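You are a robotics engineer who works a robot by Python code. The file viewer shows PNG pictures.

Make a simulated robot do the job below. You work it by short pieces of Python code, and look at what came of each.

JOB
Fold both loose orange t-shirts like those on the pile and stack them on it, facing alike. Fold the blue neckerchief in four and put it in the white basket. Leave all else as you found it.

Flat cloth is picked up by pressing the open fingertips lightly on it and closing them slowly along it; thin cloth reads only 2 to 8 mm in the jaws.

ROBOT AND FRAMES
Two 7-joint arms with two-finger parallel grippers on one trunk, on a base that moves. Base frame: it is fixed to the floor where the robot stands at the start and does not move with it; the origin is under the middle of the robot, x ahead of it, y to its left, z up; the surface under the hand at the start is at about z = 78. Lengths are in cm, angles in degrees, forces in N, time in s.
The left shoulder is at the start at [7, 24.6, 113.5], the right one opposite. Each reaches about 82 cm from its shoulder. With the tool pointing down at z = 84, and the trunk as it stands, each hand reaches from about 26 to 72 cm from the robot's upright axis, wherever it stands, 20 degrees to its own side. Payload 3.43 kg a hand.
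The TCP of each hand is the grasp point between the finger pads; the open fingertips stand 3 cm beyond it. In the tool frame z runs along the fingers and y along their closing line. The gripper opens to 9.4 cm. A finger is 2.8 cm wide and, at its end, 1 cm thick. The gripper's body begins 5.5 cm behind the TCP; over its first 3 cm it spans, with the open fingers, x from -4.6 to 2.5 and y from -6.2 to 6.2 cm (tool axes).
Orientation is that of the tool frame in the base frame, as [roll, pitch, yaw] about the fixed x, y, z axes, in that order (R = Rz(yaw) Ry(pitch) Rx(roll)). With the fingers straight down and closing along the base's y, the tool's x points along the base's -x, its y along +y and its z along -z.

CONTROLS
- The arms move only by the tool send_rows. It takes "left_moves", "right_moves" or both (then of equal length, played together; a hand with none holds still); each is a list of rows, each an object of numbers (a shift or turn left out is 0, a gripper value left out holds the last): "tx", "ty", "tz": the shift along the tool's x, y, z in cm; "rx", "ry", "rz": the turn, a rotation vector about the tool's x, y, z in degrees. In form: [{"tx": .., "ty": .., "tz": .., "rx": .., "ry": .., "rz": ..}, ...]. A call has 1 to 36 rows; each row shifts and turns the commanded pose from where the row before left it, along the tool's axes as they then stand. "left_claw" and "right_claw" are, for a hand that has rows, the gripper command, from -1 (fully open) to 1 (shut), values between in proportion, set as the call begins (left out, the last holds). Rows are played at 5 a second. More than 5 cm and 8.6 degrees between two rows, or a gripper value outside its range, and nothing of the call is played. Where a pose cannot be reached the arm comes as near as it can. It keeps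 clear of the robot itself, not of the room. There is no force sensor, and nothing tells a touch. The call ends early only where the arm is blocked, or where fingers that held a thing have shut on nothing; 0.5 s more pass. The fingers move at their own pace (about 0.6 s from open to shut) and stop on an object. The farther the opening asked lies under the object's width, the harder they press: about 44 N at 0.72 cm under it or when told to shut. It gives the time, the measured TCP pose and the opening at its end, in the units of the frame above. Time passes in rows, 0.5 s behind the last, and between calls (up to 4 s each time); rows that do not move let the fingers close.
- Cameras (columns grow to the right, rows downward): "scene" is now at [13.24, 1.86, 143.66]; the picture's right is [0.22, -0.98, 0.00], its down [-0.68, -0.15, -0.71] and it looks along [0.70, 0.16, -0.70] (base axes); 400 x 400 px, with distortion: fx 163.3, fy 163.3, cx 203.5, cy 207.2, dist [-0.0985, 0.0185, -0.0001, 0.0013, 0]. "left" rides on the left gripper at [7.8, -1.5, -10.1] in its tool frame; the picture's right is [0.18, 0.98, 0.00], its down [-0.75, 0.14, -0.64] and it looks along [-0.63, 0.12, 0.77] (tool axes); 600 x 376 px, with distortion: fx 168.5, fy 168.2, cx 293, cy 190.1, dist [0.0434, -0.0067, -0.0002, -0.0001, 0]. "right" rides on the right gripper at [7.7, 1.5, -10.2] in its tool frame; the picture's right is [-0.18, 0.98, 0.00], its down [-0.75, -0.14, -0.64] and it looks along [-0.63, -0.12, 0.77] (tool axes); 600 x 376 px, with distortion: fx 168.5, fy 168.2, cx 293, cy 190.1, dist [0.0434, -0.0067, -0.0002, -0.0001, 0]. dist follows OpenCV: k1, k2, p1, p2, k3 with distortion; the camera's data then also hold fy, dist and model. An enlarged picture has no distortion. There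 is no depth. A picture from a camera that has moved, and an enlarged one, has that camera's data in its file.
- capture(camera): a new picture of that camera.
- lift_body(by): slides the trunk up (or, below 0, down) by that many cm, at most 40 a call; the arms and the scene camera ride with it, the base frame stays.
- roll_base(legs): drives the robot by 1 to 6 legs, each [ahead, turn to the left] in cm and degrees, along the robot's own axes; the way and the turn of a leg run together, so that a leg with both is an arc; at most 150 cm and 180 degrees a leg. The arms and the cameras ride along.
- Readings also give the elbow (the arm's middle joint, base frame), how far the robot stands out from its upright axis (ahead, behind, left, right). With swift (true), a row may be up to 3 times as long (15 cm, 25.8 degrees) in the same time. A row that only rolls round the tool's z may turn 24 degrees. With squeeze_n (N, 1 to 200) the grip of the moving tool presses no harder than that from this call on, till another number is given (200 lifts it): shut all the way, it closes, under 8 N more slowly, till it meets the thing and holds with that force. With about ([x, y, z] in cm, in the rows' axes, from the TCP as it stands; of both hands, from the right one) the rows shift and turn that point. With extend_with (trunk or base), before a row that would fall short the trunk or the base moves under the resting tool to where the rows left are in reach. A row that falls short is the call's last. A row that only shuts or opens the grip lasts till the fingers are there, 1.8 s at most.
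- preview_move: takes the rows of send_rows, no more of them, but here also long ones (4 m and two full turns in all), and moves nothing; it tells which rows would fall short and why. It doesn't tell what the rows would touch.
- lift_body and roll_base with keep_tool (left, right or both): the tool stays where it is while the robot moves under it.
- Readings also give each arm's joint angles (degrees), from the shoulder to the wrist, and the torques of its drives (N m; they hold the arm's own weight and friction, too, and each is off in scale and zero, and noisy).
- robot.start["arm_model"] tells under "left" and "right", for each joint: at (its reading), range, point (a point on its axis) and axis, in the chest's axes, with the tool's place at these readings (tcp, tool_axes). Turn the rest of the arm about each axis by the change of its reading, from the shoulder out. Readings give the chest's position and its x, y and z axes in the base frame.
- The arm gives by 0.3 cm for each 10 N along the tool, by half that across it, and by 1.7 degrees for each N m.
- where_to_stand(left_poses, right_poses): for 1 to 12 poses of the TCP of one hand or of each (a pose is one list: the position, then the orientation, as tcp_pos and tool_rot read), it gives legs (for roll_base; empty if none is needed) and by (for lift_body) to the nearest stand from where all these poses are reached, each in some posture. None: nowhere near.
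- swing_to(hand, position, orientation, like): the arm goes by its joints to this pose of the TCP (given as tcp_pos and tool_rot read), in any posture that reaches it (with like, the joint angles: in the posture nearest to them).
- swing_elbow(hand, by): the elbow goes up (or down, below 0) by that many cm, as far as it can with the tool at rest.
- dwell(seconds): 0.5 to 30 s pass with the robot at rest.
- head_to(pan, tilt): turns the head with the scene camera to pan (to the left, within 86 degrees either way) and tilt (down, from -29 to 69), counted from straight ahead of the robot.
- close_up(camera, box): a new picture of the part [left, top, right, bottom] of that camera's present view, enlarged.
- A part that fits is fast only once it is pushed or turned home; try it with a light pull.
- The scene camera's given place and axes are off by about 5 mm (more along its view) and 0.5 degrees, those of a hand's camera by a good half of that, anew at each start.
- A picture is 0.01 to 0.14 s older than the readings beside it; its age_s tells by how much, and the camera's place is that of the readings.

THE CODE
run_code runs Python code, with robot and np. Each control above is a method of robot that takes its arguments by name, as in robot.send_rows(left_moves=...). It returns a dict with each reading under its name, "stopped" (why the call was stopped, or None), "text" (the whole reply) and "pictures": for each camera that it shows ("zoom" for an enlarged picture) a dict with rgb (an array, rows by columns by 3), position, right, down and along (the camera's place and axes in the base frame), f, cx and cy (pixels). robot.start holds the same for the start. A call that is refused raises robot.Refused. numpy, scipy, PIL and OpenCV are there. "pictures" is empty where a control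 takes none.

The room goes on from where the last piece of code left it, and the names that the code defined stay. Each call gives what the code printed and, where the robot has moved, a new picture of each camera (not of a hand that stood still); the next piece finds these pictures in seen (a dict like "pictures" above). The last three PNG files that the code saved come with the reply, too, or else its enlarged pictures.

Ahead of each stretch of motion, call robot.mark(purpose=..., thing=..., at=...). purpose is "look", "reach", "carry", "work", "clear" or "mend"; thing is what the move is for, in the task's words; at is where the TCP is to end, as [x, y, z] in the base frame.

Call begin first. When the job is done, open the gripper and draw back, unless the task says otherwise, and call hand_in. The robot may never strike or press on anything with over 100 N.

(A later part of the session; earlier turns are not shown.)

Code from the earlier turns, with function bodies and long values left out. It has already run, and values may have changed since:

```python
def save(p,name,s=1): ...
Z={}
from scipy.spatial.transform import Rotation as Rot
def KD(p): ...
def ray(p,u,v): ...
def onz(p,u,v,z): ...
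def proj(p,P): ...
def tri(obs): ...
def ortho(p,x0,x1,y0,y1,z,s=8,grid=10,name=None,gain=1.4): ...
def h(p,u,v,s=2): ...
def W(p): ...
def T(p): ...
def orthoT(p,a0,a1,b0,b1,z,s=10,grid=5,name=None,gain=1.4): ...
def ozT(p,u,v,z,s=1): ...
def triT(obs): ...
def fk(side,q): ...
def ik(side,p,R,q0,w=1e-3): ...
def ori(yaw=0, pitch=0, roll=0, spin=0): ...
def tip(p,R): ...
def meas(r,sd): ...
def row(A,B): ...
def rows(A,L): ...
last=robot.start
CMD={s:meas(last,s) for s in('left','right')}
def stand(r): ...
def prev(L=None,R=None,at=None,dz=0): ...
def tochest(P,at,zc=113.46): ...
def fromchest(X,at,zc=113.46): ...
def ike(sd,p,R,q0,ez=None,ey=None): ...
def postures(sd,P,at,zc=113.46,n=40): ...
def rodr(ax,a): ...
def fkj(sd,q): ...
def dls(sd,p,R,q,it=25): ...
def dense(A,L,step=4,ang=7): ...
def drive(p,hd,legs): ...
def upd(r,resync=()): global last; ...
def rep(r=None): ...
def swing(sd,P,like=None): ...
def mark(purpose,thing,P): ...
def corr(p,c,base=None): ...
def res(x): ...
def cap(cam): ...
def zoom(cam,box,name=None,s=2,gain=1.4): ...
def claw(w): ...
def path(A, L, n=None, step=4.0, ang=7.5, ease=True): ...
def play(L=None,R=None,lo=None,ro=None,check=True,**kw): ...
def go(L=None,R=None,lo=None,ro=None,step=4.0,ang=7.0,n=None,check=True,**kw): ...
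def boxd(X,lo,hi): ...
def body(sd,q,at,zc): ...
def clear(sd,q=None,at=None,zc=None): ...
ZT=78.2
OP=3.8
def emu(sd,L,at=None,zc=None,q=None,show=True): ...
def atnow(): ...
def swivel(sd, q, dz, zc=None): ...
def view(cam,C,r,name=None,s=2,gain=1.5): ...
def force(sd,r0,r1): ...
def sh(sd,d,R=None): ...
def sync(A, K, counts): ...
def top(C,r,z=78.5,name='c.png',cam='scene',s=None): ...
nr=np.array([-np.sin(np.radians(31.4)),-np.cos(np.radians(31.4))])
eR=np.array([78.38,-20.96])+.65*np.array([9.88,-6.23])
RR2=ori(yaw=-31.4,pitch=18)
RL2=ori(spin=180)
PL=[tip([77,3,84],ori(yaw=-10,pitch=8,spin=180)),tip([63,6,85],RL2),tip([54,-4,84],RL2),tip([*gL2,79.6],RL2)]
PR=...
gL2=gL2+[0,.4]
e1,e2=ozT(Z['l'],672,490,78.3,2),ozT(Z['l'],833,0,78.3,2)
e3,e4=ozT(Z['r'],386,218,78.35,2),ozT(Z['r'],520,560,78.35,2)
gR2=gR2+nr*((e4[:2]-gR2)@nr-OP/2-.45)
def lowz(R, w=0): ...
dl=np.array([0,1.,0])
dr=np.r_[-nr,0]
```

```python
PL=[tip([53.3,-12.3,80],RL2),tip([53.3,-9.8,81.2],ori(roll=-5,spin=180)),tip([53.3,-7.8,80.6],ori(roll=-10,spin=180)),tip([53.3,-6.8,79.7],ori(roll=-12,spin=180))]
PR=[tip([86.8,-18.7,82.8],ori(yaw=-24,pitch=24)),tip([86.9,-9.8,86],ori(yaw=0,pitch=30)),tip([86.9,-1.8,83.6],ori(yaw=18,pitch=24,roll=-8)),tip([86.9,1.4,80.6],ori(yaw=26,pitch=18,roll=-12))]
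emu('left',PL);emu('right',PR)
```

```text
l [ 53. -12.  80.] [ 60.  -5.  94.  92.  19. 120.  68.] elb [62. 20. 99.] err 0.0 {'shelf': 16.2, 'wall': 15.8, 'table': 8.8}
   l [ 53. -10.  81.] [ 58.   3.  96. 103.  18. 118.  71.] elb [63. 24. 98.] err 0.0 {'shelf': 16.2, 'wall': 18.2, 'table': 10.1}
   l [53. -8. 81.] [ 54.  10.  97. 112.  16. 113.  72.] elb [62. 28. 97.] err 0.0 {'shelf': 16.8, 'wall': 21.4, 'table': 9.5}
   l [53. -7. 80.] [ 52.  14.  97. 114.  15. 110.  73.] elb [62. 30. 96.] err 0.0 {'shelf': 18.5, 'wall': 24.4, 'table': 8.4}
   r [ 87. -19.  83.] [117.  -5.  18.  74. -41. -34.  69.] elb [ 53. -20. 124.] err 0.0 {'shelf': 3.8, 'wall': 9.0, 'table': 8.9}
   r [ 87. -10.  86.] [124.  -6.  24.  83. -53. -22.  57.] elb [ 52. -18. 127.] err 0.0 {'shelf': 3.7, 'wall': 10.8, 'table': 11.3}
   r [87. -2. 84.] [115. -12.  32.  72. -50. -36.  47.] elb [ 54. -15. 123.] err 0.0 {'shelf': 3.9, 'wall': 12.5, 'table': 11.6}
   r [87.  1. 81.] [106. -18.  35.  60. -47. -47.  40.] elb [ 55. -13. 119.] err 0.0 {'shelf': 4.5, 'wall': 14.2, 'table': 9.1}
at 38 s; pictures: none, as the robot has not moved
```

```python
mark('work','flat orange t-shirt',PR[-1])
play(sync(CMD['left'],PL,[4,5,5,4]),sync(CMD['right'],PR,[4,5,5,4]))
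rep();print(clear('left'),clear('right'))
view('left',[54,-5,ZT],8,'a.png');view('right',[85,-1,ZT],11,'b.png');top([75,1],30,78.8);
```

```text
l tip [53.33 -6.78 79.65] d [ 0.02  0.   -0.04] ang 0.4 op 0.42 q [ 51.  13.  98. 114.  14. 112.  72.] elb [62. 30. 96.] tq [14.1, -2.32, 5.47, 7.25]
r tip [86.92  1.42 80.58] d [ 0.01  0.01 -0.02] ang 0.4 op 0.34 q [106. -16.  36.  60. -49. -48.  41.] elb [ 55. -13. 119.] tq [18.35, 1.7, 2.73, -6.3]
t 41.7 stand (array([25.85,  9.76]), np.float64(-14.799999999999997)) zc 113.43 out [63.0, 27.0, 34.0, 31.0] stopped None
{'shelf': 18.9, 'wall': 24.0, 'table': 8.4} {'shelf': 5.6, 'wall': 14.2, 'table': 9.1}
at 42 s; pictures: scene, right, left, a.png, b.png, c.png
```

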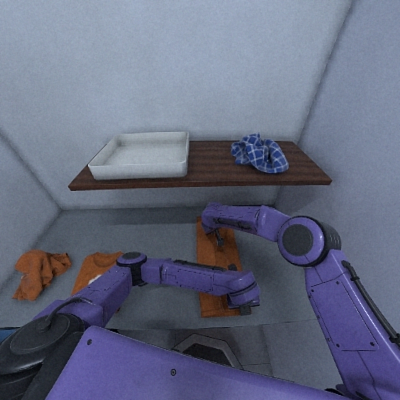

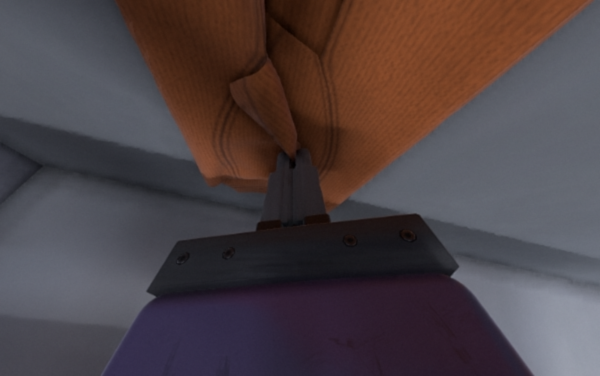

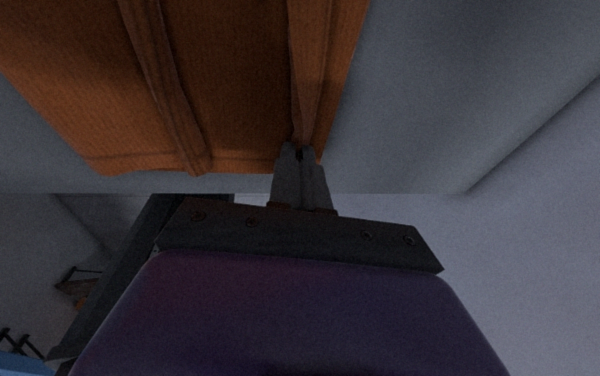

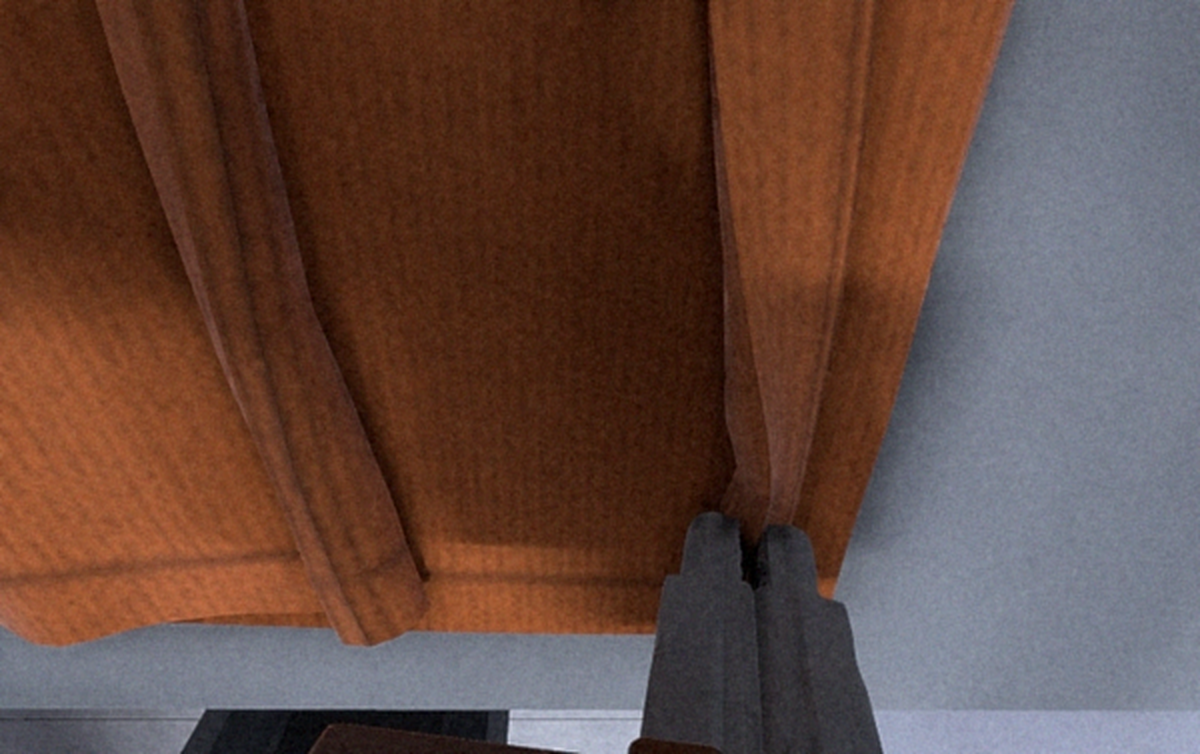

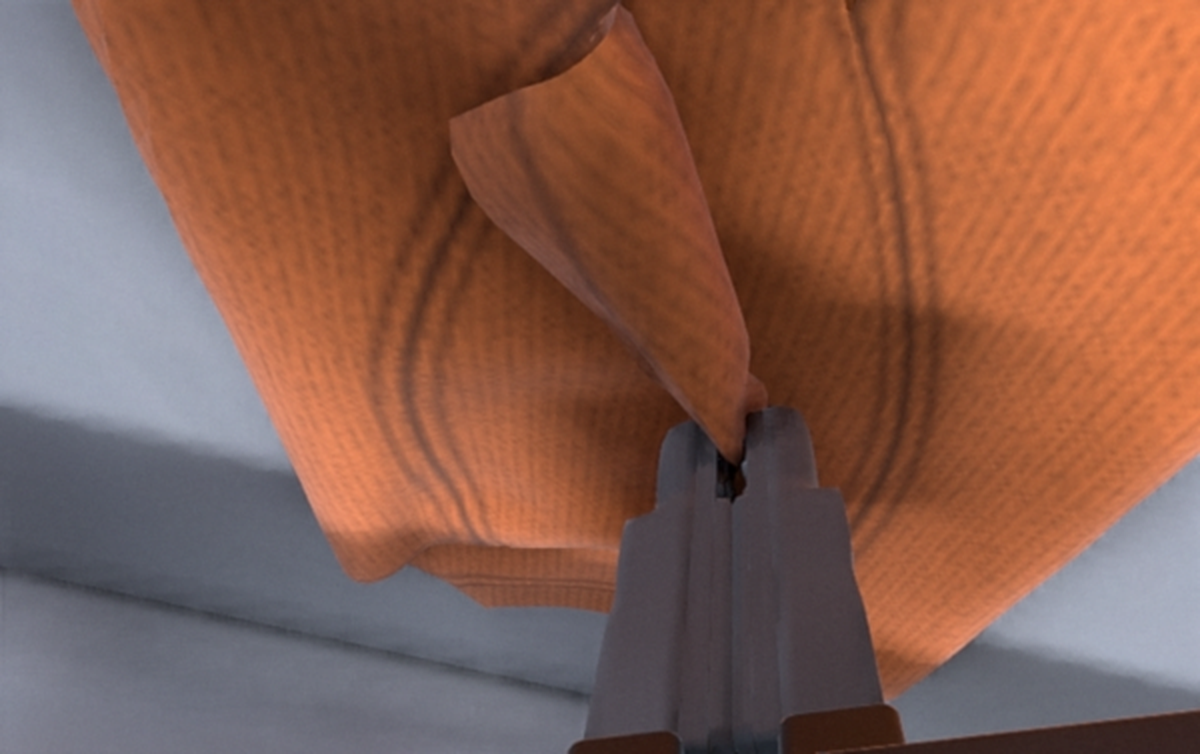

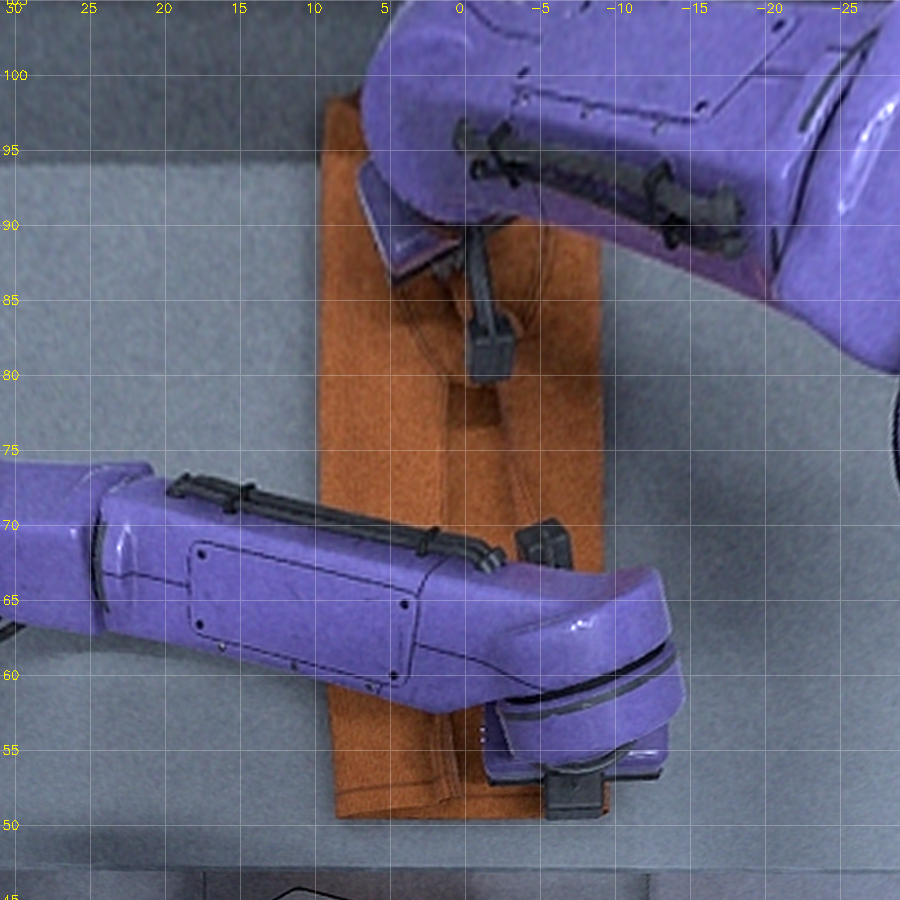

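```python
mark('clear','flat orange t-shirt',CMD['right'])
Ra=ori(yaw=26,pitch=14,roll=-3)
go([tip([53.4,-6.3,79.7],ori(roll=-4,spin=180))],[tip([86.7,1.5,80.3],Ra)],lo=3.0,ro=3.0,n=2)
PL=[tip([54.5,-0.6,79.45],RL2),tip([56,1.5,83],RL2)]
PR=[tip([82.2,7.6,80.1],Ra),tip([81,8.5,83.5],ori(yaw=18,pitch=18))]
emu('left',PL);emu('right',PR)
play(sync(CMD['left'],PL,[6,2]),sync(CMD['right'],PR,[6,2]))
rep();print(clear('left'),clear('right'))
view('left',[58,-2,ZT],10,'a.png');view('right',[84,1,ZT],11,'b.png');top([75,1],30,78.8);
```

```text
l [54. -1. 79.] [ 57.  18.  94. 117.  18. 121.  69.] elb [64. 32. 98.] err 0.0 {'shelf': 15.6, 'wall': 24.6, 'table': 9.1}
   l [56.  2. 83.] [ 61.  22.  98. 122.  21. 125.  66.] elb [ 65.  34. 100.] err 0.0 {'shelf': 13.4, 'wall': 28.8, 'table': 10.3}
   r [82.  8. 80.] [105. -18.  43.  62. -43. -51.  39.] elb [ 55. -12. 118.] err 0.0 {'shelf': 5.1, 'wall': 14.2, 'table': 9.5}
   r [81.  8. 84.] [114. -16.  42.  73. -44. -44.  50.] elb [ 54. -13. 123.] err 0.0 {'shelf': 5.4, 'wall': 14.2, 'table': 11.2}
l tip [56.01  1.52 82.9 ] d [ 0.01  0.02 -0.1 ] ang 0.1 op 3.02 q [ 61.  22.  97. 121.  22. 124.  67.] elb [ 65.  34. 100.] tq [14.43, -1.16, 5.88, 4.73]
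r tip [81.03  8.49 83.41] d [ 0.03 -0.02 -0.09] ang 0.2 op 3.04 q [112. -14.  45.  73. -48. -46.  52.] elb [ 54. -13. 122.] tq [16.88, 3.84, 3.98, -5.52]
t 44.9 stand (array([25.85,  9.76]), np.float64(-14.799999999999997)) zc 113.48 out [56.0, 27.0, 39.0, 31.0] stopped None
{'shelf': 13.2, 'wall': 29.9, 'table': 12.6} {'shelf': 5.3, 'wall': 14.2, 'table': 12.9}
at 45 s; pictures: scene, right, left, a.png, b.png, c.png
```

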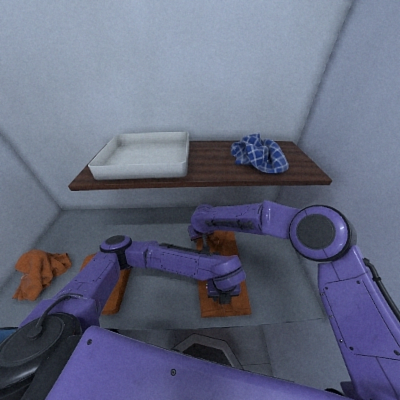

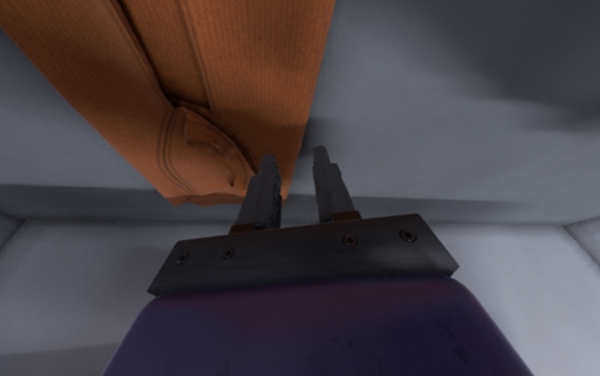

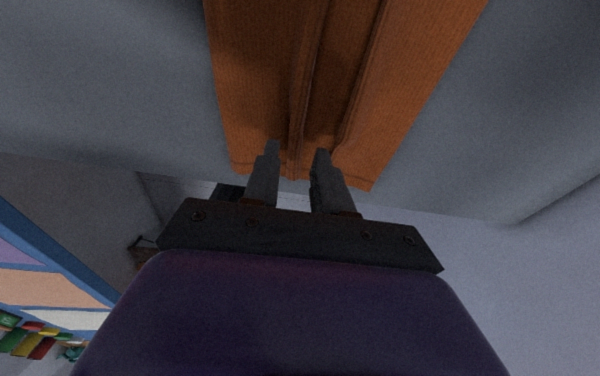

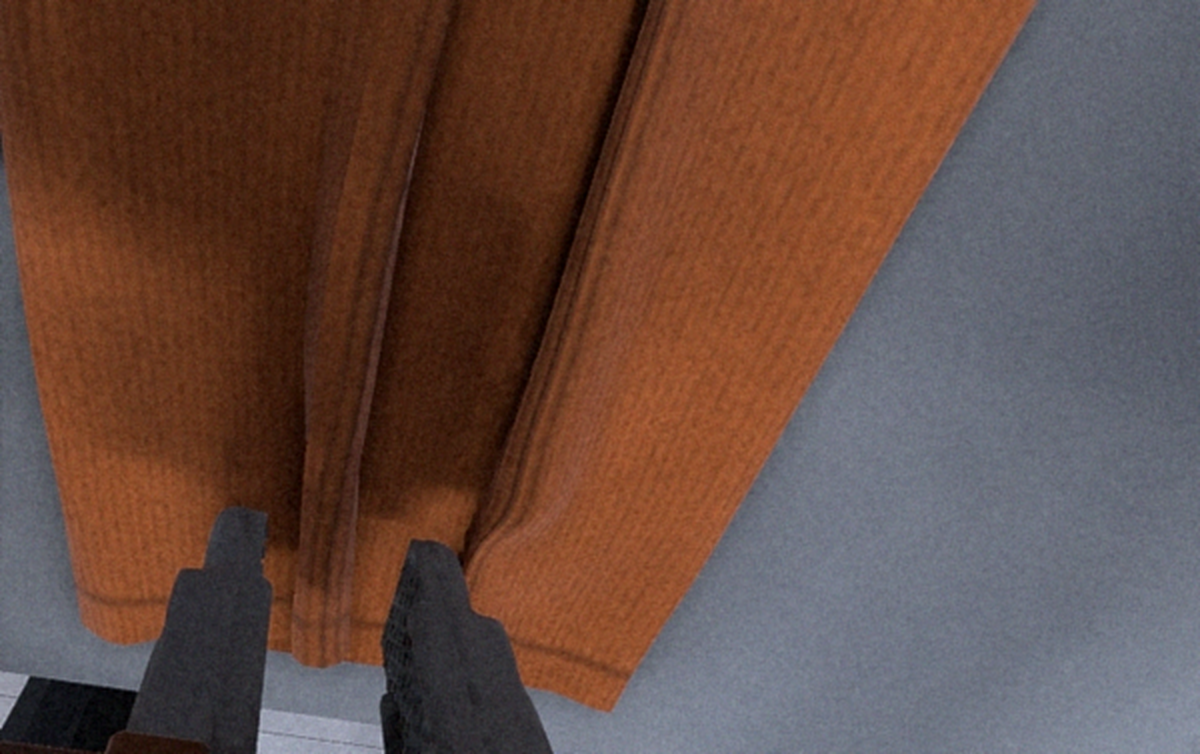

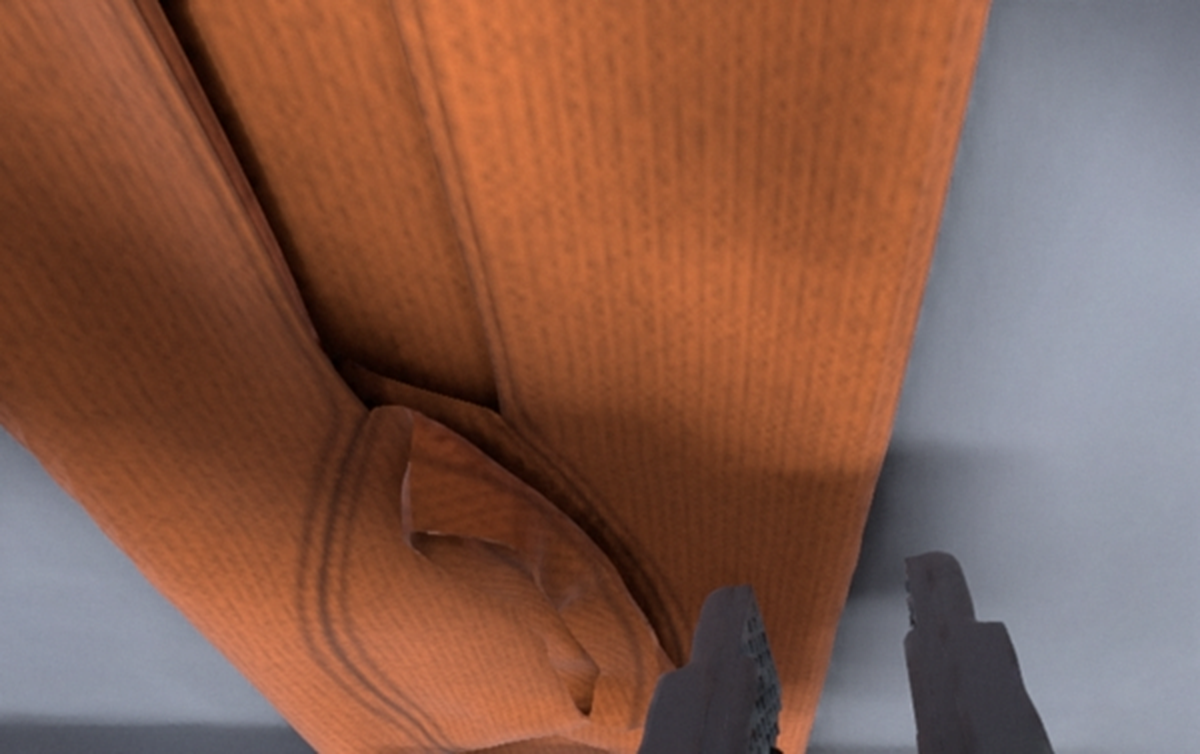

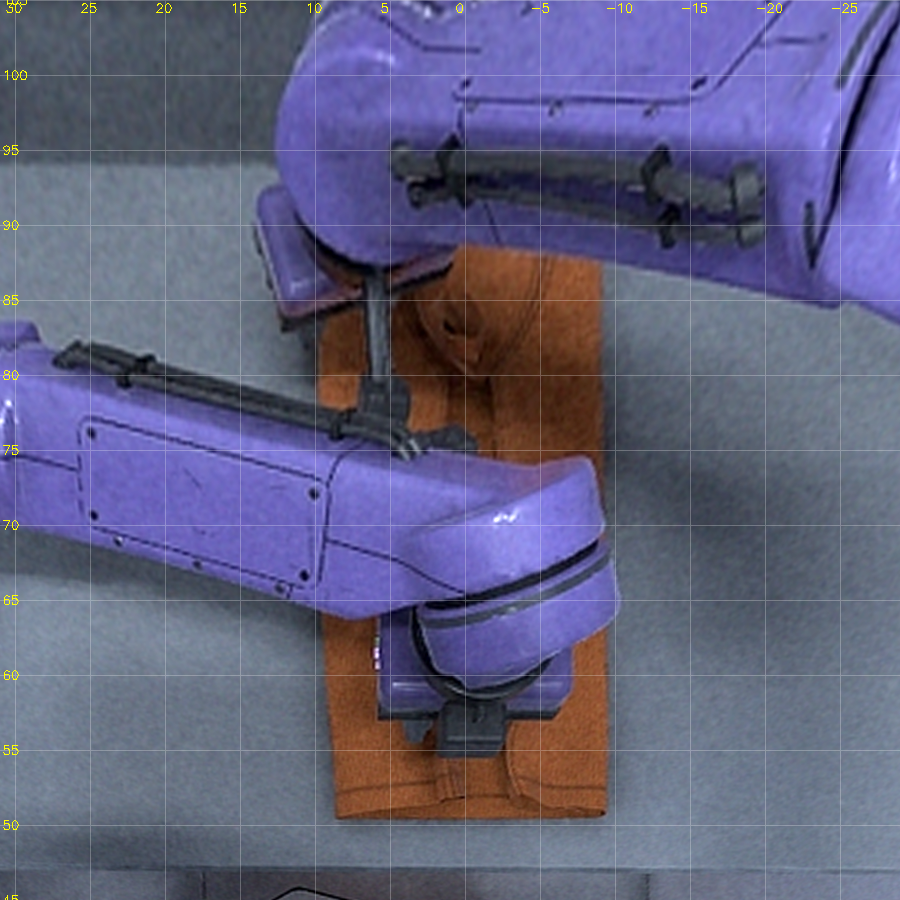

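```python
p0,h0=stand(last);AT2=drive(p0,h0,[[5,12]]);print(AT2)
def RLs(y,t,lean=0): return Rot.from_euler('y',-lean,degrees=True).as_matrix()@ori(yaw=90+y,pitch=-t,spin=180)
def RRs(y,t,lean=0): return Rot.from_euler('y',-lean,degrees=True).as_matrix()@ori(yaw=90-y,pitch=t)
def keep(sd,at1,q=None,zc=None):
    at0=np.array(atnow());q=last[sd+'_joint angles'] if q is None else q
    for u in np.linspace(0,1,8): q,e,_=dls(sd,*tochest(CMD[sd],at0+(np.array(at1)-at0)*u,zc or last['chest position'][2]),q)
    return q
ql,qr=keep('left',AT2),keep('right',AT2);print(clear('left',ql,AT2),clear('right',qr,AT2))
ql=emu('left',[tip([66,14,83],ori(yaw=45,pitch=-5,spin=180)),tip([85,9,82],RLs(10,15)),tip([96.4,6.9,78.8],RLs(15,18)),tip([92,6.9,85],RLs(10,18,12)),tip([76,6.9,92],RLs(0,18,25))],AT2,q=ql)
qr=emu('right',[tip([84,-3,82.5],ori(yaw=45,pitch=18)),tip([90,-6,82],RRs(15,18)),tip([96.4,-6.6,78.8],RRs(15,18)),tip([92,-6.6,85],RRs(10,18,12)),tip([76,-6.6,92],RRs(0,18,25))],AT2,q=qr)
for back in(0,8):
    A3=drive(AT2[:2],AT2[2],[[-back,0]]);print(A3)
    emu('left',[tip([60,6.9,87],RLs(-5,18,15)),tip([54.5,6.9,80.5],RLs(-10,15,10)),tip([48,6.9,80],RLs(-10,12,0))],A3,q=ql)
    emu('right',[tip([60,-6.6,87],RRs(-5,18,15)),tip([54.5,-6.6,80.5],RRs(-10,15,10)),tip([48,-6.6,80],RRs(-10,12,0))],A3,q=qr)
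```

```text
[30.78  9.   -2.8 ]
{'shelf': 13.5, 'wall': 30.2, 'table': 12.7} {'shelf': 3.0, 'wall': 14.1, 'table': 12.9}
   l [66. 14. 83.] [ 51.  37. 111. 124.  23. 125.  83.] elb [60. 47. 99.] err 0.0 {'shelf': 9.2, 'wall': 31.4, 'table': 12.7}
   l [85.  9. 82.] [ 48.  17. 130.  86.  16. 114. 114.] elb [61. 38. 96.] err 0.0 {'shelf': 5.8, 'wall': 42.6, 'table': 11.6}
   l [96.  7. 79.] [ 60.  -2. 138.  40.  19.  95. 106.] elb [ 65.  29. 101.] err 0.0 {'shelf': 7.2, 'wall': 40.7, 'table': 8.2}
   l [92.  7. 85.] [ 51.  12. 133.  79.  13. 103. 113.] elb [63. 36. 97.] err 0.0 {'shelf': 4.7, 'wall': 40.8, 'table': 9.6}
   l [76.  7. 92.] [ 47.  27. 124. 125.   2. 117. 122.] elb [60. 43. 96.] err 0.0 {'shelf': 1.6, 'wall': 41.1, 'table': 11.6}
   r [84. -3. 82.] [118.  23.  38. 101. -60. -37.  21.] elb [ 61. -27. 124.] err 0.0 {'shelf': 1.3, 'wall': 3.0, 'table': 11.9}
   r [90. -6. 82.] [100.  29.  56.  76. -43. -59. -29.] elb [ 62. -29. 117.] err 0.0 {'shelf': 0.4, 'wall': 0.5, 'table': 11.4}
   r [96. -7. 79.] [ 88.  17.  62.  46. -35. -68. -41.] elb [ 65. -23. 111.] err 0.0 {'shelf': 1.0, 'wall': 2.1, 'table': 8.2}
   r [92. -7. 85.] [105.  33.  54.  83. -53. -49. -33.] elb [ 61. -31. 118.] err 0.0 {'shelf': -0.3, 'wall': -0.8, 'table': 9.6}
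   r [76. -7. 92.] [134.  54.  40. 133. -88. -45.  -8.] elb [ 50. -39. 125.] err 0.0 {'shelf': -0.5, 'wall': -9.1, 'table': 14.0}
[30.78  9.   -2.8 ]
   l [60.  7. 87.] [ 37.  27. 113. 141.  -7. 128. 128.] elb [57. 43. 93.] err 0.6 {'shelf': 7.5, 'wall': 40.9, 'table': 8.8}
   l [54.  7. 80.] [ 23.  28. 108. 140. -19. 127. 122.] elb [51. 44. 89.] err 0.5 {'shelf': 19.2, 'wall': 40.5, 'table': 5.0}
   l [48.  7. 80.] [ 22.  25. 103. 141. -19. 134. 126.] elb [50. 42. 88.] err 0.0 {'shelf': 24.6, 'wall': 39.9, 'table': 4.1}
   r [60. -7. 87.] [127.  59.  38. 141. -73. -54. -16.] elb [ 50. -40. 122.] err 5.5 {'shelf': 7.5, 'wall': -10.5, 'table': 15.0}
   r [54. -7. 80.] [121.  42.  28. 141. -91. -39.  -8.] elb [ 56. -36. 122.] err 5.9 {'shelf': 13.2, 'wall': -10.5, 'table': 7.7}
   r [48. -7. 80.] [114.  36.  31. 141. -80. -44.  -6.] elb [ 59. -33. 121.] err 7.2 {'shelf': 13.1, 'wall': -3.0, 'table': 5.5}
[22.79  9.39 -2.8 ]
   l [60.  7. 87.] [ 40.  28. 120. 130.   4. 119. 124.] elb [50. 44. 94.] err 0.0 {'shelf': 13.4, 'wall': 41.4, 'table': 10.1}
   l [54.  7. 80.] [ 34.  29. 112. 130.   1. 116. 125.] elb [47. 44. 92.] err 0.0 {'shelf': 19.6, 'wall': 40.5, 'table': 8.1}
   l [48.  7. 80.] [ 33.  27. 108. 132.   2. 124. 128.] elb [47. 43. 91.] err 0.0 {'shelf': 24.6, 'wall': 39.9, 'table': 7.3}
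   r [60. -7. 87.] [132.  58.  34. 140. -85. -48. -11.] elb [ 42. -40. 123.] err 0.0 {'shelf': 13.4, 'wall': -9.8, 'table': 15.2}
   r [54. -7. 80.] [124.  48.  28. 140. -98. -42.  -5.] elb [ 46. -37. 123.] err 0.6 {'shelf': 19.6, 'wall': -9.6, 'table': 9.2}
   r [48. -7. 80.] [126.  38.  26. 140. -80. -38. -11.] elb [ 49. -33. 125.] err 2.4 {'shelf': 22.3, 'wall': -5.8, 'table': 8.5}
at 45 s; pictures: none, as the robot has not moved
```

```python
AT2=drive(p0,h0,[[7.5,15]]);print(AT2)
def RRp(y,t,lean=0): return Rot.from_euler('y',-lean,degrees=True).as_matrix()@ori(yaw=90+y,pitch=-t)
def gap(ql,qr,at=None,zc=None):
    at=atnow() if at is None else at;zc=zc or last['chest position'][2]
    A,ra=body('left',ql,at,zc);B,rb=body('right',qr,at,zc);return round(float((np.linalg.norm(A[:,None]-B[None],axis=2)-ra[:,None]-rb[None]).min()),1)
for zc,dz in((113.5,0),(113.5,3),(103,0),(103,3)):
    print('----',zc,dz)
    ql=keep('left',AT2,zc=zc);qr=keep('right',AT2,zc=zc);qr=swivel('right',qr,dz);print(clear('left',ql,AT2,zc),clear('right',qr,AT2,zc))
    ql=emu('left',[tip([66,14,83],ori(yaw=45,pitch=-5,spin=180)),tip([85,11,82],RLs(10,22)),tip([96.4,6.9,78.8],RLs(15,25)),tip([93,6.9,84],RLs(10,25,15)),tip([84,6.9,89],RLs(0,25,30))],AT2,zc,q=ql)
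    qr=emu('right',[tip([85,-2,81.5],ori(yaw=45,pitch=10,roll=-8)),tip([91,-6,81],RRp(0,8,8)),tip([96.4,-6.6,78.8],RRp(0,8)),tip([93,-6.6,84],RRp(0,8,15)),tip([84,-6.6,89],RRp(0,10,30))],AT2,zc,q=qr);print(gap(ql,qr,AT2,zc))
    A3=drive(AT2[:2],AT2[2],[[-13,0]])
    ql=emu('left',[tip([60,6.9,87],RLs(0,25,25)),tip([54.5,6.9,80.5],RLs(0,22,15)),tip([48,6.9,80],RLs(0,20,0))],A3,zc,q=ql)
    qr=emu('right',[tip([60,-6.6,87],RRp(0,10,25)),tip([54.5,-6.6,80.5],RRp(0,8,15)),tip([48,-6.6,80],RRp(0,6,0))],A3,zc,q=qr);print(gap(ql,qr,A3,zc))
```

```text
42.1, 'table': 7.8}
   l [84.  7. 89.] [ 37.  23. 131. 115.   5.  97. 115.] elb [58. 43. 93.] err 0.0 {'shelf': 4.3, 'wall': 42.5, 'table': 8.6}
   r [85. -2. 82.] [124.  11.  30. 104. -62. -38.  36.] elb [ 65. -20. 128.] err 0.0 {'shelf': -1.0, 'wall': 10.0, 'table': 10.6}
   r [91. -6. 81.] [111.  15.  40.  84. -55. -63. -16.] elb [ 68. -22. 122.] err 0.0 {'shelf': -3.1, 'wall': 8.2, 'table': 9.9}
   r [96. -7. 79.] [ 96.   8.  46.  51. -40. -79. -32.] elb [ 69. -18. 115.] err 0.0 {'shelf': -3.5, 'wall': 9.0, 'table': 8.3}
   r [93. -7. 84.] [117.  16.  38.  87. -60. -58. -13.] elb [ 67. -22. 124.] err 0.0 {'shelf': -4.6, 'wall': 8.1, 'table': 9.3}
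   r [84. -7. 89.] [139.  13.  30. 122. -87. -50.  26.] elb [ 61. -21. 133.] err 0.0 {'shelf': -3.3, 'wall': 7.9, 'table': 12.7}
6.9
   l [60.  7. 87.] [ 29.  28. 125. 132.  -2. 105. 123.] elb [42. 45. 91.] err 0.0 {'shelf': 14.6, 'wall': 43.0, 'table': 7.2}
   l [54.  7. 80.] [ 23.  29. 120. 131.  -3. 105. 127.] elb [39. 45. 90.] err 0.0 {'shelf': 22.7, 'wall': 42.5, 'table': 5.6}
   l [48.  7. 80.] [ 23.  28. 119. 132.   3. 116. 129.] elb [39. 45. 89.] err 0.0 {'shelf': 27.1, 'wall': 42.1, 'table': 5.3}
   r [60. -7. 87.] [144.  12.  32. 139. -90. -52.  41.] elb [ 46. -20. 135.] err 0.0 {'shelf': 14.5, 'wall': 9.2, 'table': 13.8}
   r [54. -7. 80.] [132.  11.  30. 139. -96. -49.  45.] elb [ 50. -20. 131.] err 0.0 {'shelf': 22.6, 'wall': 10.0, 'table': 8.7}
   r [48. -7. 80.] [131.  15.  31. 141. -79. -45.  25.] elb [ 50. -22. 130.] err 0.4 {'shelf': 22.6, 'wall': 8.1, 'table': 8.9}
6.5
---- 113.5 3
{'shelf': 13.0, 'wall': 30.2, 'table': 12.7} {'shelf': 2.7, 'wall': 14.2, 'table': 12.9}
   l [66. 14. 83.] [ 51.  34. 109. 126.  21. 126.  84.] elb [61. 48. 98.] err 0.0 {'shelf': 9.2, 'wall': 31.4, 'table': 12.7}
   l [85. 11. 82.] [ 40.  19. 135.  94.  19. 110. 113.] elb [60. 41. 94.] err 0.0 {'shelf': 6.1, 'wall': 44.0, 'table': 9.6}
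   l [96.  7. 79.] [ 52.   0. 140.  53.  20.  94. 107.] elb [64. 32. 98.] err 0.0 {'shelf': 8.0, 'wall': 42.0, 'table': 6.7}
   l [93.  7. 84.] [ 43.  11. 137.  84.  14.  94. 112.] elb [61. 37. 94.] err 0.0 {'shelf': 7.1, 'wall': 42.1, 'table': 7.8}
   l [84.  7. 89.] [ 37.  23. 131. 115.   5.  97. 115.] elb [58. 43. 93.] err 0.0 {'shelf': 4.3, 'wall': 42.5, 'table': 8.6}
   r [85. -2. 82.] [129.   3.  23. 104. -49. -29.  26.] elb [ 65. -16. 130.] err 0.0 {'shelf': -1.2, 'wall': 14.2, 'table': 10.6}
   r [91. -6. 81.] [115.  11.  33.  84. -49. -57. -20.] elb [ 67. -20. 123.] err 0.0 {'shelf': -3.7, 'wall': 10.5, 'table': 9.9}
   r [96. -7. 79.] [ 98.   6.  40.  51. -34. -76. -35.] elb [ 69. -17. 116.] err 0.0 {'shelf': -4.1, 'wall': 10.8, 'table': 8.3}
   r [93. -7. 84.] [120.  11.  31.  87. -54. -52. -17.] elb [ 66. -20. 126.] err 0.0 {'shelf': -4.7, 'wall': 10.4, 'table': 9.3}
   r [84. -7. 89.] [146.  -1.  22. 122. -84. -34.  25.] elb [ 59. -14. 136.] err 0.0 {'shelf': -4.0, 'wall': 10.7, 'table': 12.7}
6.9
   l [60.  7. 87.] [ 29.  28. 125. 132.  -2. 105. 123.] elb [42. 45. 91.] err 0.0 {'shelf': 14.6, 'wall': 43.0, 'table': 7.2}
   l [54.  7. 80.] [ 23.  29. 120. 131.  -3. 105. 127.] elb [39. 45. 90.] err 0.0 {'shelf': 22.7, 'wall': 42.5, 'table': 5.6}
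   l [48.  7. 80.] [ 23.  28. 119. 132.   3. 116. 129.] elb [39. 45. 89.] err 0.0 {'shelf': 27.1, 'wall': 42.1, 'table': 5.3}
   r [60. -7. 87.] [152.  -3.  28. 139. -90. -35.  41.] elb [ 43. -13. 138.] err 0.0 {'shelf': 14.5, 'wall': 14.2, 'table': 13.8}
   r [54. -7. 80.] [140.  -4.  26. 139. -99. -32.  48.] elb [ 48. -12. 134.] err 0.0 {'shelf': 22.6, 'wall': 14.2, 'table': 8.7}
   r [48. -7. 80.] [138.   3.  27. 141. -74. -30.  19.] elb [ 49. -16. 133.] err 0.4 {'shelf': 23.8, 'wall': 14.2, 'table': 8.9}
6.5
---- 103 0
{'shelf': 15.3, 'wall': 30.2, 'table': 11.6} {'shelf': 3.9, 'wall': 13.9, 'table': 12.9}
   l [66. 14. 83.] [ 64.  32. 116. 128.  28. 140.  81.] elb [64. 46. 93.] err 0.0 {'shelf': 9.2, 'wall': 31.4, 'table': 8.6}
   l [85. 11. 82.] [ 51.  19. 138.  98.  17. 126. 111.] elb [63. 41. 87.] err 0.0 {'shelf': 6.1, 'wall': 44.0, 'table': 2.9}
   l [96.  7. 79.] [ 59.   2. 141.  61.  16. 109. 107.] elb [66. 33. 90.] err 0.0 {'shelf': 8.0, 'wall': 42.0, 'table': 3.1}
   l [93.  7. 84.] [ 53.  10. 139.  87.  12. 110. 110.] elb [65. 37. 87.] err 0.0 {'shelf': 7.1, 'wall': 42.1, 'table': 3.5}
   l [84.  7. 89.] [ 50.  19. 135. 116.   7. 114. 111.] elb [63. 41. 87.] err 0.0 {'shelf': 4.3, 'wall': 42.5, 'table': 2.6}
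   r [85. -2. 82.] [134.  21.  39. 107. -51. -56.  34.] elb [ 62. -25. 121.] err 0.0 {'shelf': 1.9, 'wall': 5.5, 'table': 10.6}
   r [91. -6. 81.] [121.  21.  47.  87. -47. -78. -15.] elb [ 65. -24. 115.] err 0.0 {'shelf': 0.3, 'wall': 5.1, 'table': 9.9}
   r [96. -7. 79.] [107.  12.  50.  58. -35. -90. -27.] elb [ 68. -20. 110.] err 0.0 {'shelf': 0.4, 'wall': 6.7, 'table': 8.2}
   r [93. -7. 84.] [125.  22.  46.  89. -52. -74. -13.] elb [ 64. -25. 117.] err 0.0 {'shelf': -1.0, 'wall': 5.3, 'table': 9.3}
   r [84. -7. 89.] [147.  27.  41. 122. -69. -68.  13.] elb [ 57. -27. 124.] err 0.0 {'shelf': -0.6, 'wall': 2.7, 'table': 12.7}
6.9
   l [60.  7. 87.] [ 46.  24. 130. 134.   3. 124. 120.] elb [48. 43. 85.] err 0.0 {'shelf': 14.6, 'wall': 43.0, 'table': 1.3}
   l [54.  7. 80.] [ 39.  25. 123. 137.   1. 125. 125.] elb [45. 44. 83.] err 0.0 {'shelf': 22.7, 'wall': 42.5, 'table': -1.3}
   l [48.  7. 80.] [ 38.  23. 123. 138.   7. 135. 129.] elb [45. 42. 82.] err 0.0 {'shelf': 27.1, 'wall': 42.1, 'table': -1.9}
   r [60. -7. 87.] [155.  30.  42. 140. -64. -69.  22.] elb [ 40. -28. 126.] err 0.0 {'shelf': 14.5, 'wall': 1.6, 'table': 13.8}
   r [54. -7. 80.] [135.  35.  48. 140. -64. -78.  27.] elb [ 46. -30. 119.] err 1.7 {'shelf': 22.3, 'wall': -0.5, 'table': 8.8}
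   r [48. -7. 80.] [ 107.   48.   72.  140.  -49. -105.   33.] elb [ 48. -35. 109.] err 2.5 {'shelf': 23.7, 'wall': -5.4, 'table': 9.1}
5.6
---- 103 3
{'shelf': 15.3, 'wall': 30.2, 'table': 11.6} {'shelf': 4.6, 'wall': 14.2, 'table': 12.9}
   l [66. 14. 83.] [ 64.  32. 116. 128.  28. 140.  81.] elb [64. 46. 93.] err 0.0 {'shelf': 9.2, 'wall': 31.4, 'table': 8.6}
   l [85. 11. 82.] [ 51.  19. 138.  98.  17. 126. 111.] elb [63. 41. 87.] err 0.0 {'shelf': 6.1, 'wall': 44.0, 'table': 2.9}
   l [96.  7. 79.] [ 59.   2. 141.  61.  16. 109. 107.] elb [66. 33. 90.] err 0.0 {'shelf': 8.0, 'wall': 42.0, 'table': 3.1}
   l [93.  7. 84.] [ 53.  10. 139.  87.  12. 110. 110.] elb [65. 37. 87.] err 0.0 {'shelf': 7.1, 'wall': 42.1, 'table': 3.5}
   l [84.  7. 89.] [ 50.  19. 135. 116.   7. 114. 111.] elb [63. 41. 87.] err 0.0 {'shelf': 4.3, 'wall': 42.5, 'table': 2.6}
   r [85. -2. 82.] [145.   3.  24. 107. -25. -38.  10.] elb [ 59. -16. 125.] err 0.0 {'shelf': 1.4, 'wall': 13.8, 'table': 10.6}
   r [91. -6. 81.] [131.   9.  30.  87. -32. -64. -27.] elb [ 64. -19. 120.] err 0.0 {'shelf': -1.2, 'wall': 11.1, 'table': 9.9}
   r [96. -7. 79.] [114.   5.  34.  58. -20. -82. -36.] elb [ 68. -17. 112.] err 0.0 {'shelf': -1.2, 'wall': 11.4, 'table': 8.2}
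   r [93. -7. 84.] [135.   9.  29.  89. -36. -59. -26.] elb [ 63. -19. 122.] err 0.0 {'shelf': -2.1, 'wall': 11.0, 'table': 9.3}
   r [84. -7. 89.] [163.   3.  24. 122. -53. -39.  -5.] elb [ 52. -16. 130.] err 0.0 {'shelf': -1.8, 'wall': 11.0, 'table': 12.7}
6.9
   l [60.  7. 87.] [ 46.  24. 130. 134.   3. 124. 120.] elb [48. 43. 85.] err 0.0 {'shelf': 14.6, 'wall': 43.0, 'table': 1.3}
   l [54.  7. 80.] [ 39.  25. 123. 137.   1. 125. 125.] elb [45. 44. 83.] err 0.0 {'shelf': 22.7, 'wall': 42.5, 'table': -1.3}
   l [48.  7. 80.] [ 38.  23. 123. 138.   7. 135. 129.] elb [45. 42. 82.] err 0.0 {'shelf': 27.1, 'wall': 42.1, 'table': -1.9}
   r [60. -7. 87.] [166.  17.  34. 140. -59. -52.  13.] elb [ 37. -23. 130.] err 0.0 {'shelf': 14.5, 'wall': 7.5, 'table': 13.8}
   r [54. -7. 80.] [143.  28.  43. 140. -63. -68.  23.] elb [ 45. -28. 123.] err 1.7 {'shelf': 22.3, 'wall': 2.2, 'table': 8.8}
   r [48. -7. 80.] [116.  46.  64. 140. -50. -97.  28.] elb [ 48. -35. 112.] err 2.5 {'shelf': 23.8, 'wall': -4.6, 'table': 9.1}
5.6
at 45 s; pictures: none, as the robot has not moved
```

```python
AT2=drive(p0,h0,[[2,12]]);print(AT2)
ql=keep('left',AT2);qr=keep('right',AT2);print(ql,qr,clear('left',ql,AT2),clear('right',qr,AT2))
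KL=[tip([66,12,83],ori(yaw=50,pitch=-8,spin=180)),tip([86,11,82],RLs(30,28)),tip([96,7,79.2],RLs(32,33)),tip([92,6.5,84],RLs(24,32,8)),tip([76,6.5,92],RLs(0,32,15)),tip([60,6.5,87],RLs(-22,32,8)),tip([55.5,6.5,80.7],RLs(-30,30)),tip([50,9.5,80.5],RLs(-30,20))]
KR=[tip([85,0,82],ori(yaw=40,pitch=22)),tip([91,-6,81.5],RRs(32,31)),tip([96,-6.6,79.2],RRs(32,33)),tip([92,-6,84],RRs(24,28,8)),tip([76,-6,92],RRs(0,14,15)),tip([60,-6,87],RRs(-22,10,8)),tip([55.5,-6,80.7],RRs(-30,10)),tip([50,-9,80.5],RRs(-30,5))]
for dz in(0,3):
    print(dz);a=ql;b=swivel('right',qr,dz)
    for A,B in zip(KL,KR):
        if dz==0:a=emu('left',[A],AT2,q=a)
        else:a=emu('left',[A],AT2,q=a,show=False)
        b=emu('right',[B],AT2,q=b);print('      gap',gap(a,b,AT2))
```

```text
[27.82  9.46 -2.8 ]
[ 63.41   9.37  93.41 114.69  22.34 123.79  62.11] [123.91  -5.22  35.48  93.21 -53.45 -34.64  63.38] {'shelf': 15.0, 'wall': 30.2, 'table': 12.7} {'shelf': 3.6, 'wall': 14.5, 'table': 12.9}
0
   l [66. 12. 83.] [ 51.  32. 114. 116.  24. 124.  84.] elb [58. 46. 98.] err 0.0 {'shelf': 8.9, 'wall': 31.2, 'table': 12.7}
   r [85.  0. 82.] [114.  18.  39.  93. -61. -33.  25.] elb [ 60. -24. 123.] err 0.0 {'shelf': 2.7, 'wall': 6.0, 'table': 10.6}
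      gap 7.2
   l [86. 11. 82.] [ 37.  17. 143.  90.  14. 100. 131.] elb [55. 40. 92.] err 0.0 {'shelf': 6.7, 'wall': 42.9, 'table': 8.2}
   r [91. -6. 82.] [ 95.  34.  60.  75. -48. -43. -24.] elb [ 58. -31. 114.] err 0.0 {'shelf': 2.8, 'wall': -0.8, 'table': 8.1}
      gap 14.5
   l [96.  7. 79.] [ 50.   3. 144.  54.  23.  80. 126.] elb [60. 32. 97.] err 0.0 {'shelf': 9.1, 'wall': 41.9, 'table': 5.3}
   r [96. -7. 79.] [ 85.  26.  68.  54. -40. -49. -37.] elb [ 60. -27. 110.] err 0.0 {'shelf': 4.8, 'wall': 0.2, 'table': 5.3}
      gap 11.5
   l [92.  6. 84.] [ 45.  11. 141.  76.  21.  86. 126.] elb [58. 36. 95.] err 0.0 {'shelf': 8.1, 'wall': 42.0, 'table': 6.3}
   r [92. -6. 84.] [ 97.  35.  61.  77. -51. -44. -31.] elb [ 58. -31. 115.] err 0.0 {'shelf': 3.1, 'wall': -1.1, 'table': 6.6}
      gap 11.0
   l [76.  6. 92.] [ 42.  27. 135. 115.  25. 102. 118.] elb [56. 44. 95.] err 0.0 {'shelf': 2.5, 'wall': 42.3, 'table': 10.1}
   r [76. -6. 92.] [125.  48.  50. 119. -66. -57. -16.] elb [ 51. -36. 124.] err 0.0 {'shelf': 0.7, 'wall': -6.2, 'table': 11.7}
      gap 12.0
   l [60.  6. 87.] [ 34.  34. 126. 131.  30. 106. 111.] elb [52. 47. 93.] err 0.0 {'shelf': 4.2, 'wall': 42.3, 'table': 9.4}
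   r [60. -6. 87.] [125.  52.  45. 140. -71. -64. -19.] elb [ 50. -38. 123.] err 0.9 {'shelf': 3.8, 'wall': -8.2, 'table': 16.2}
      gap 7.9
   l [56.  6. 81.] [ 29.  34. 120. 127.  33. 103. 105.] elb [50. 47. 92.] err 0.0 {'shelf': 14.0, 'wall': 41.2, 'table': 7.5}
   r [56. -6. 81.] [115.  50.  41. 140. -79. -60. -24.] elb [ 52. -37. 120.] err 0.0 {'shelf': 15.1, 'wall': -7.9, 'table': 10.4}
      gap 6.7
   l [50. 10. 80.] [ 31.  37. 110. 139.  19. 111. 114.] elb [50. 48. 93.] err 0.0 {'shelf': 18.5, 'wall': 41.5, 'table': 8.0}
   r [50. -9. 80.] [110.  51.  42. 140. -77. -69. -21.] elb [ 52. -38. 118.] err 4.4 {'shelf': 18.2, 'wall': -7.6, 'table': 8.1}
      gap 9.2
3
   r [85.  0. 82.] [122.   6.  25.  93. -34. -21.   4.] elb [ 59. -19. 127.] err 0.0 {'shelf': 2.0, 'wall': 11.5, 'table': 10.6}
      gap 7.2
   r [91. -6. 82.] [102.  29.  47.  75. -34. -37. -33.] elb [ 59. -29. 117.] err 0.0 {'shelf': 1.8, 'wall': 0.9, 'table': 8.1}
      gap 14.5
   r [96. -7. 79.] [ 90.  23.  56.  54. -27. -45. -43.] elb [ 61. -26. 112.] err 0.0 {'shelf': 3.5, 'wall': 1.7, 'table': 5.3}
      gap 11.5
   r [92. -6. 84.] [104.  30.  48.  77. -37. -37. -40.] elb [ 59. -29. 118.] err 0.0 {'shelf': 2.0, 'wall': 0.5, 'table': 6.6}
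      gap 11.0
   r [76. -6. 92.] [140.  35.  32. 119. -55. -40. -27.] elb [ 51. -32. 131.] err 0.0 {'shelf': 0.7, 'wall': -1.6, 'table': 11.7}
      gap 12.0
   r [60. -6. 87.] [142.  37.  30. 140. -65. -44. -28.] elb [ 50. -32. 131.] err 0.9 {'shelf': 3.8, 'wall': -2.5, 'table': 16.2}
      gap 7.9
   r [56. -6. 81.] [130.  33.  27. 140. -76. -39. -30.] elb [ 54. -31. 128.] err 0.0 {'shelf': 15.1, 'wall': -2.3, 'table': 10.4}
      gap 6.7
   r [50. -9. 80.] [121.  40.  32. 140. -75. -55. -25.] elb [ 54. -34. 123.] err 4.4 {'shelf': 16.8, 'wall': -4.1, 'table': 8.1}
      gap 9.2
at 45 s; pictures: none, as the robot has not moved
```

```python
def run(sd,K,at,q,zc=None):
    zc=zc or last['chest position'][2]
    a,B,_,_=fkj(sd,q);M=Rot.from_euler('z',at[2],degrees=True).as_matrix();A=(fromchest(a,at,zc),M@B);cl={};em=0;Q=[]
    for P in dense(A,K,3,6):
        q,e,pts=dls(sd,*tochest(P,at,zc),q);em=max(em,e);Q.append(q)
        for k,v in clear(sd,q,at,zc).items():cl[k]=min(cl.get(k,99),v)
    Q=np.array(Q);return q,round(em,1),cl,round(abs(Q[:,5]).min()),round(abs(np.diff(Q,axis=0)).max())
KR=[tip([96,-6.6,79.2],RRs(32,33)),tip([92,-6,83],RRs(24,26,12)),tip([76,-6,89],RRs(0,8,22)),tip([60,-6,86],RRs(-22,6,8)),tip([55.5,-6,80.7],RRs(-30,6)),tip([50.5,-8,80.5],RRs(-30,3,-5))]
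for q,e,m in postures('right',tip([94,-6.6,81.5],RRs(32,33)),AT2,n=50):
    if e[1]>-26 and e[2]>100: print(np.round(q),np.round(e),run('right',KR,AT2,q)[1:])
```

```text
[105. -23. -34.  66. 108. -67. -88.] [ 61.  -7. 118.] (np.float64(3.1), {'shelf': 0.6, 'wall': 14.2, 'table': 5.3}, 19, 10)
[105.  20.  34.  66.  -2. -37. -55.] [ 61. -25. 118.] (np.float64(3.0), {'shelf': 0.9, 'wall': -0.7, 'table': 5.3}, 6, 14)
[110. -13. -16.  66.  86. -55. -90.] [ 62. -11. 120.] (np.float64(3.1), {'shelf': 0.4, 'wall': 14.2, 'table': 5.3}, 19, 10)
[111.   2.   6.  66.  51. -42. -82.] [ 62. -18. 121.] (np.float64(3.0), {'shelf': 0.1, 'wall': 10.4, 'table': 5.3}, 7, 38)
[ 105.  -23.  -34.   66. -108.   67.   56.] [ 61.  -7. 118.] (np.float64(3.0), {'shelf': 0.6, 'wall': 14.2, 'table': 5.3}, 14, 12)
[ 105.  -23.  -34.   66. -108.   67.   56.] [ 61.  -7. 118.] (np.float64(3.0), {'shelf': 0.6, 'wall': 14.2, 'table': 5.3}, 14, 12)
[106.  18.  31.  66. 164.  37. 103.] [ 61. -25. 119.] (np.float64(3.0), {'shelf': 0.9, 'wall': 5.0, 'table': 5.3}, 6, 13)
[106.  18.  31.  66. 164.  37. 103.] [ 61. -25. 119.] (np.float64(3.0), {'shelf': 0.9, 'wall': 5.0, 'table': 5.3}, 6, 13)
[106.  18.  31.  66. 164.  37. 103.] [ 61. -25. 119.] (np.float64(3.0), {'shelf': 0.9, 'wall': 5.0, 'table': 5.3}, 6, 13)
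at 45 s; pictures: none, as the robot has not moved
```

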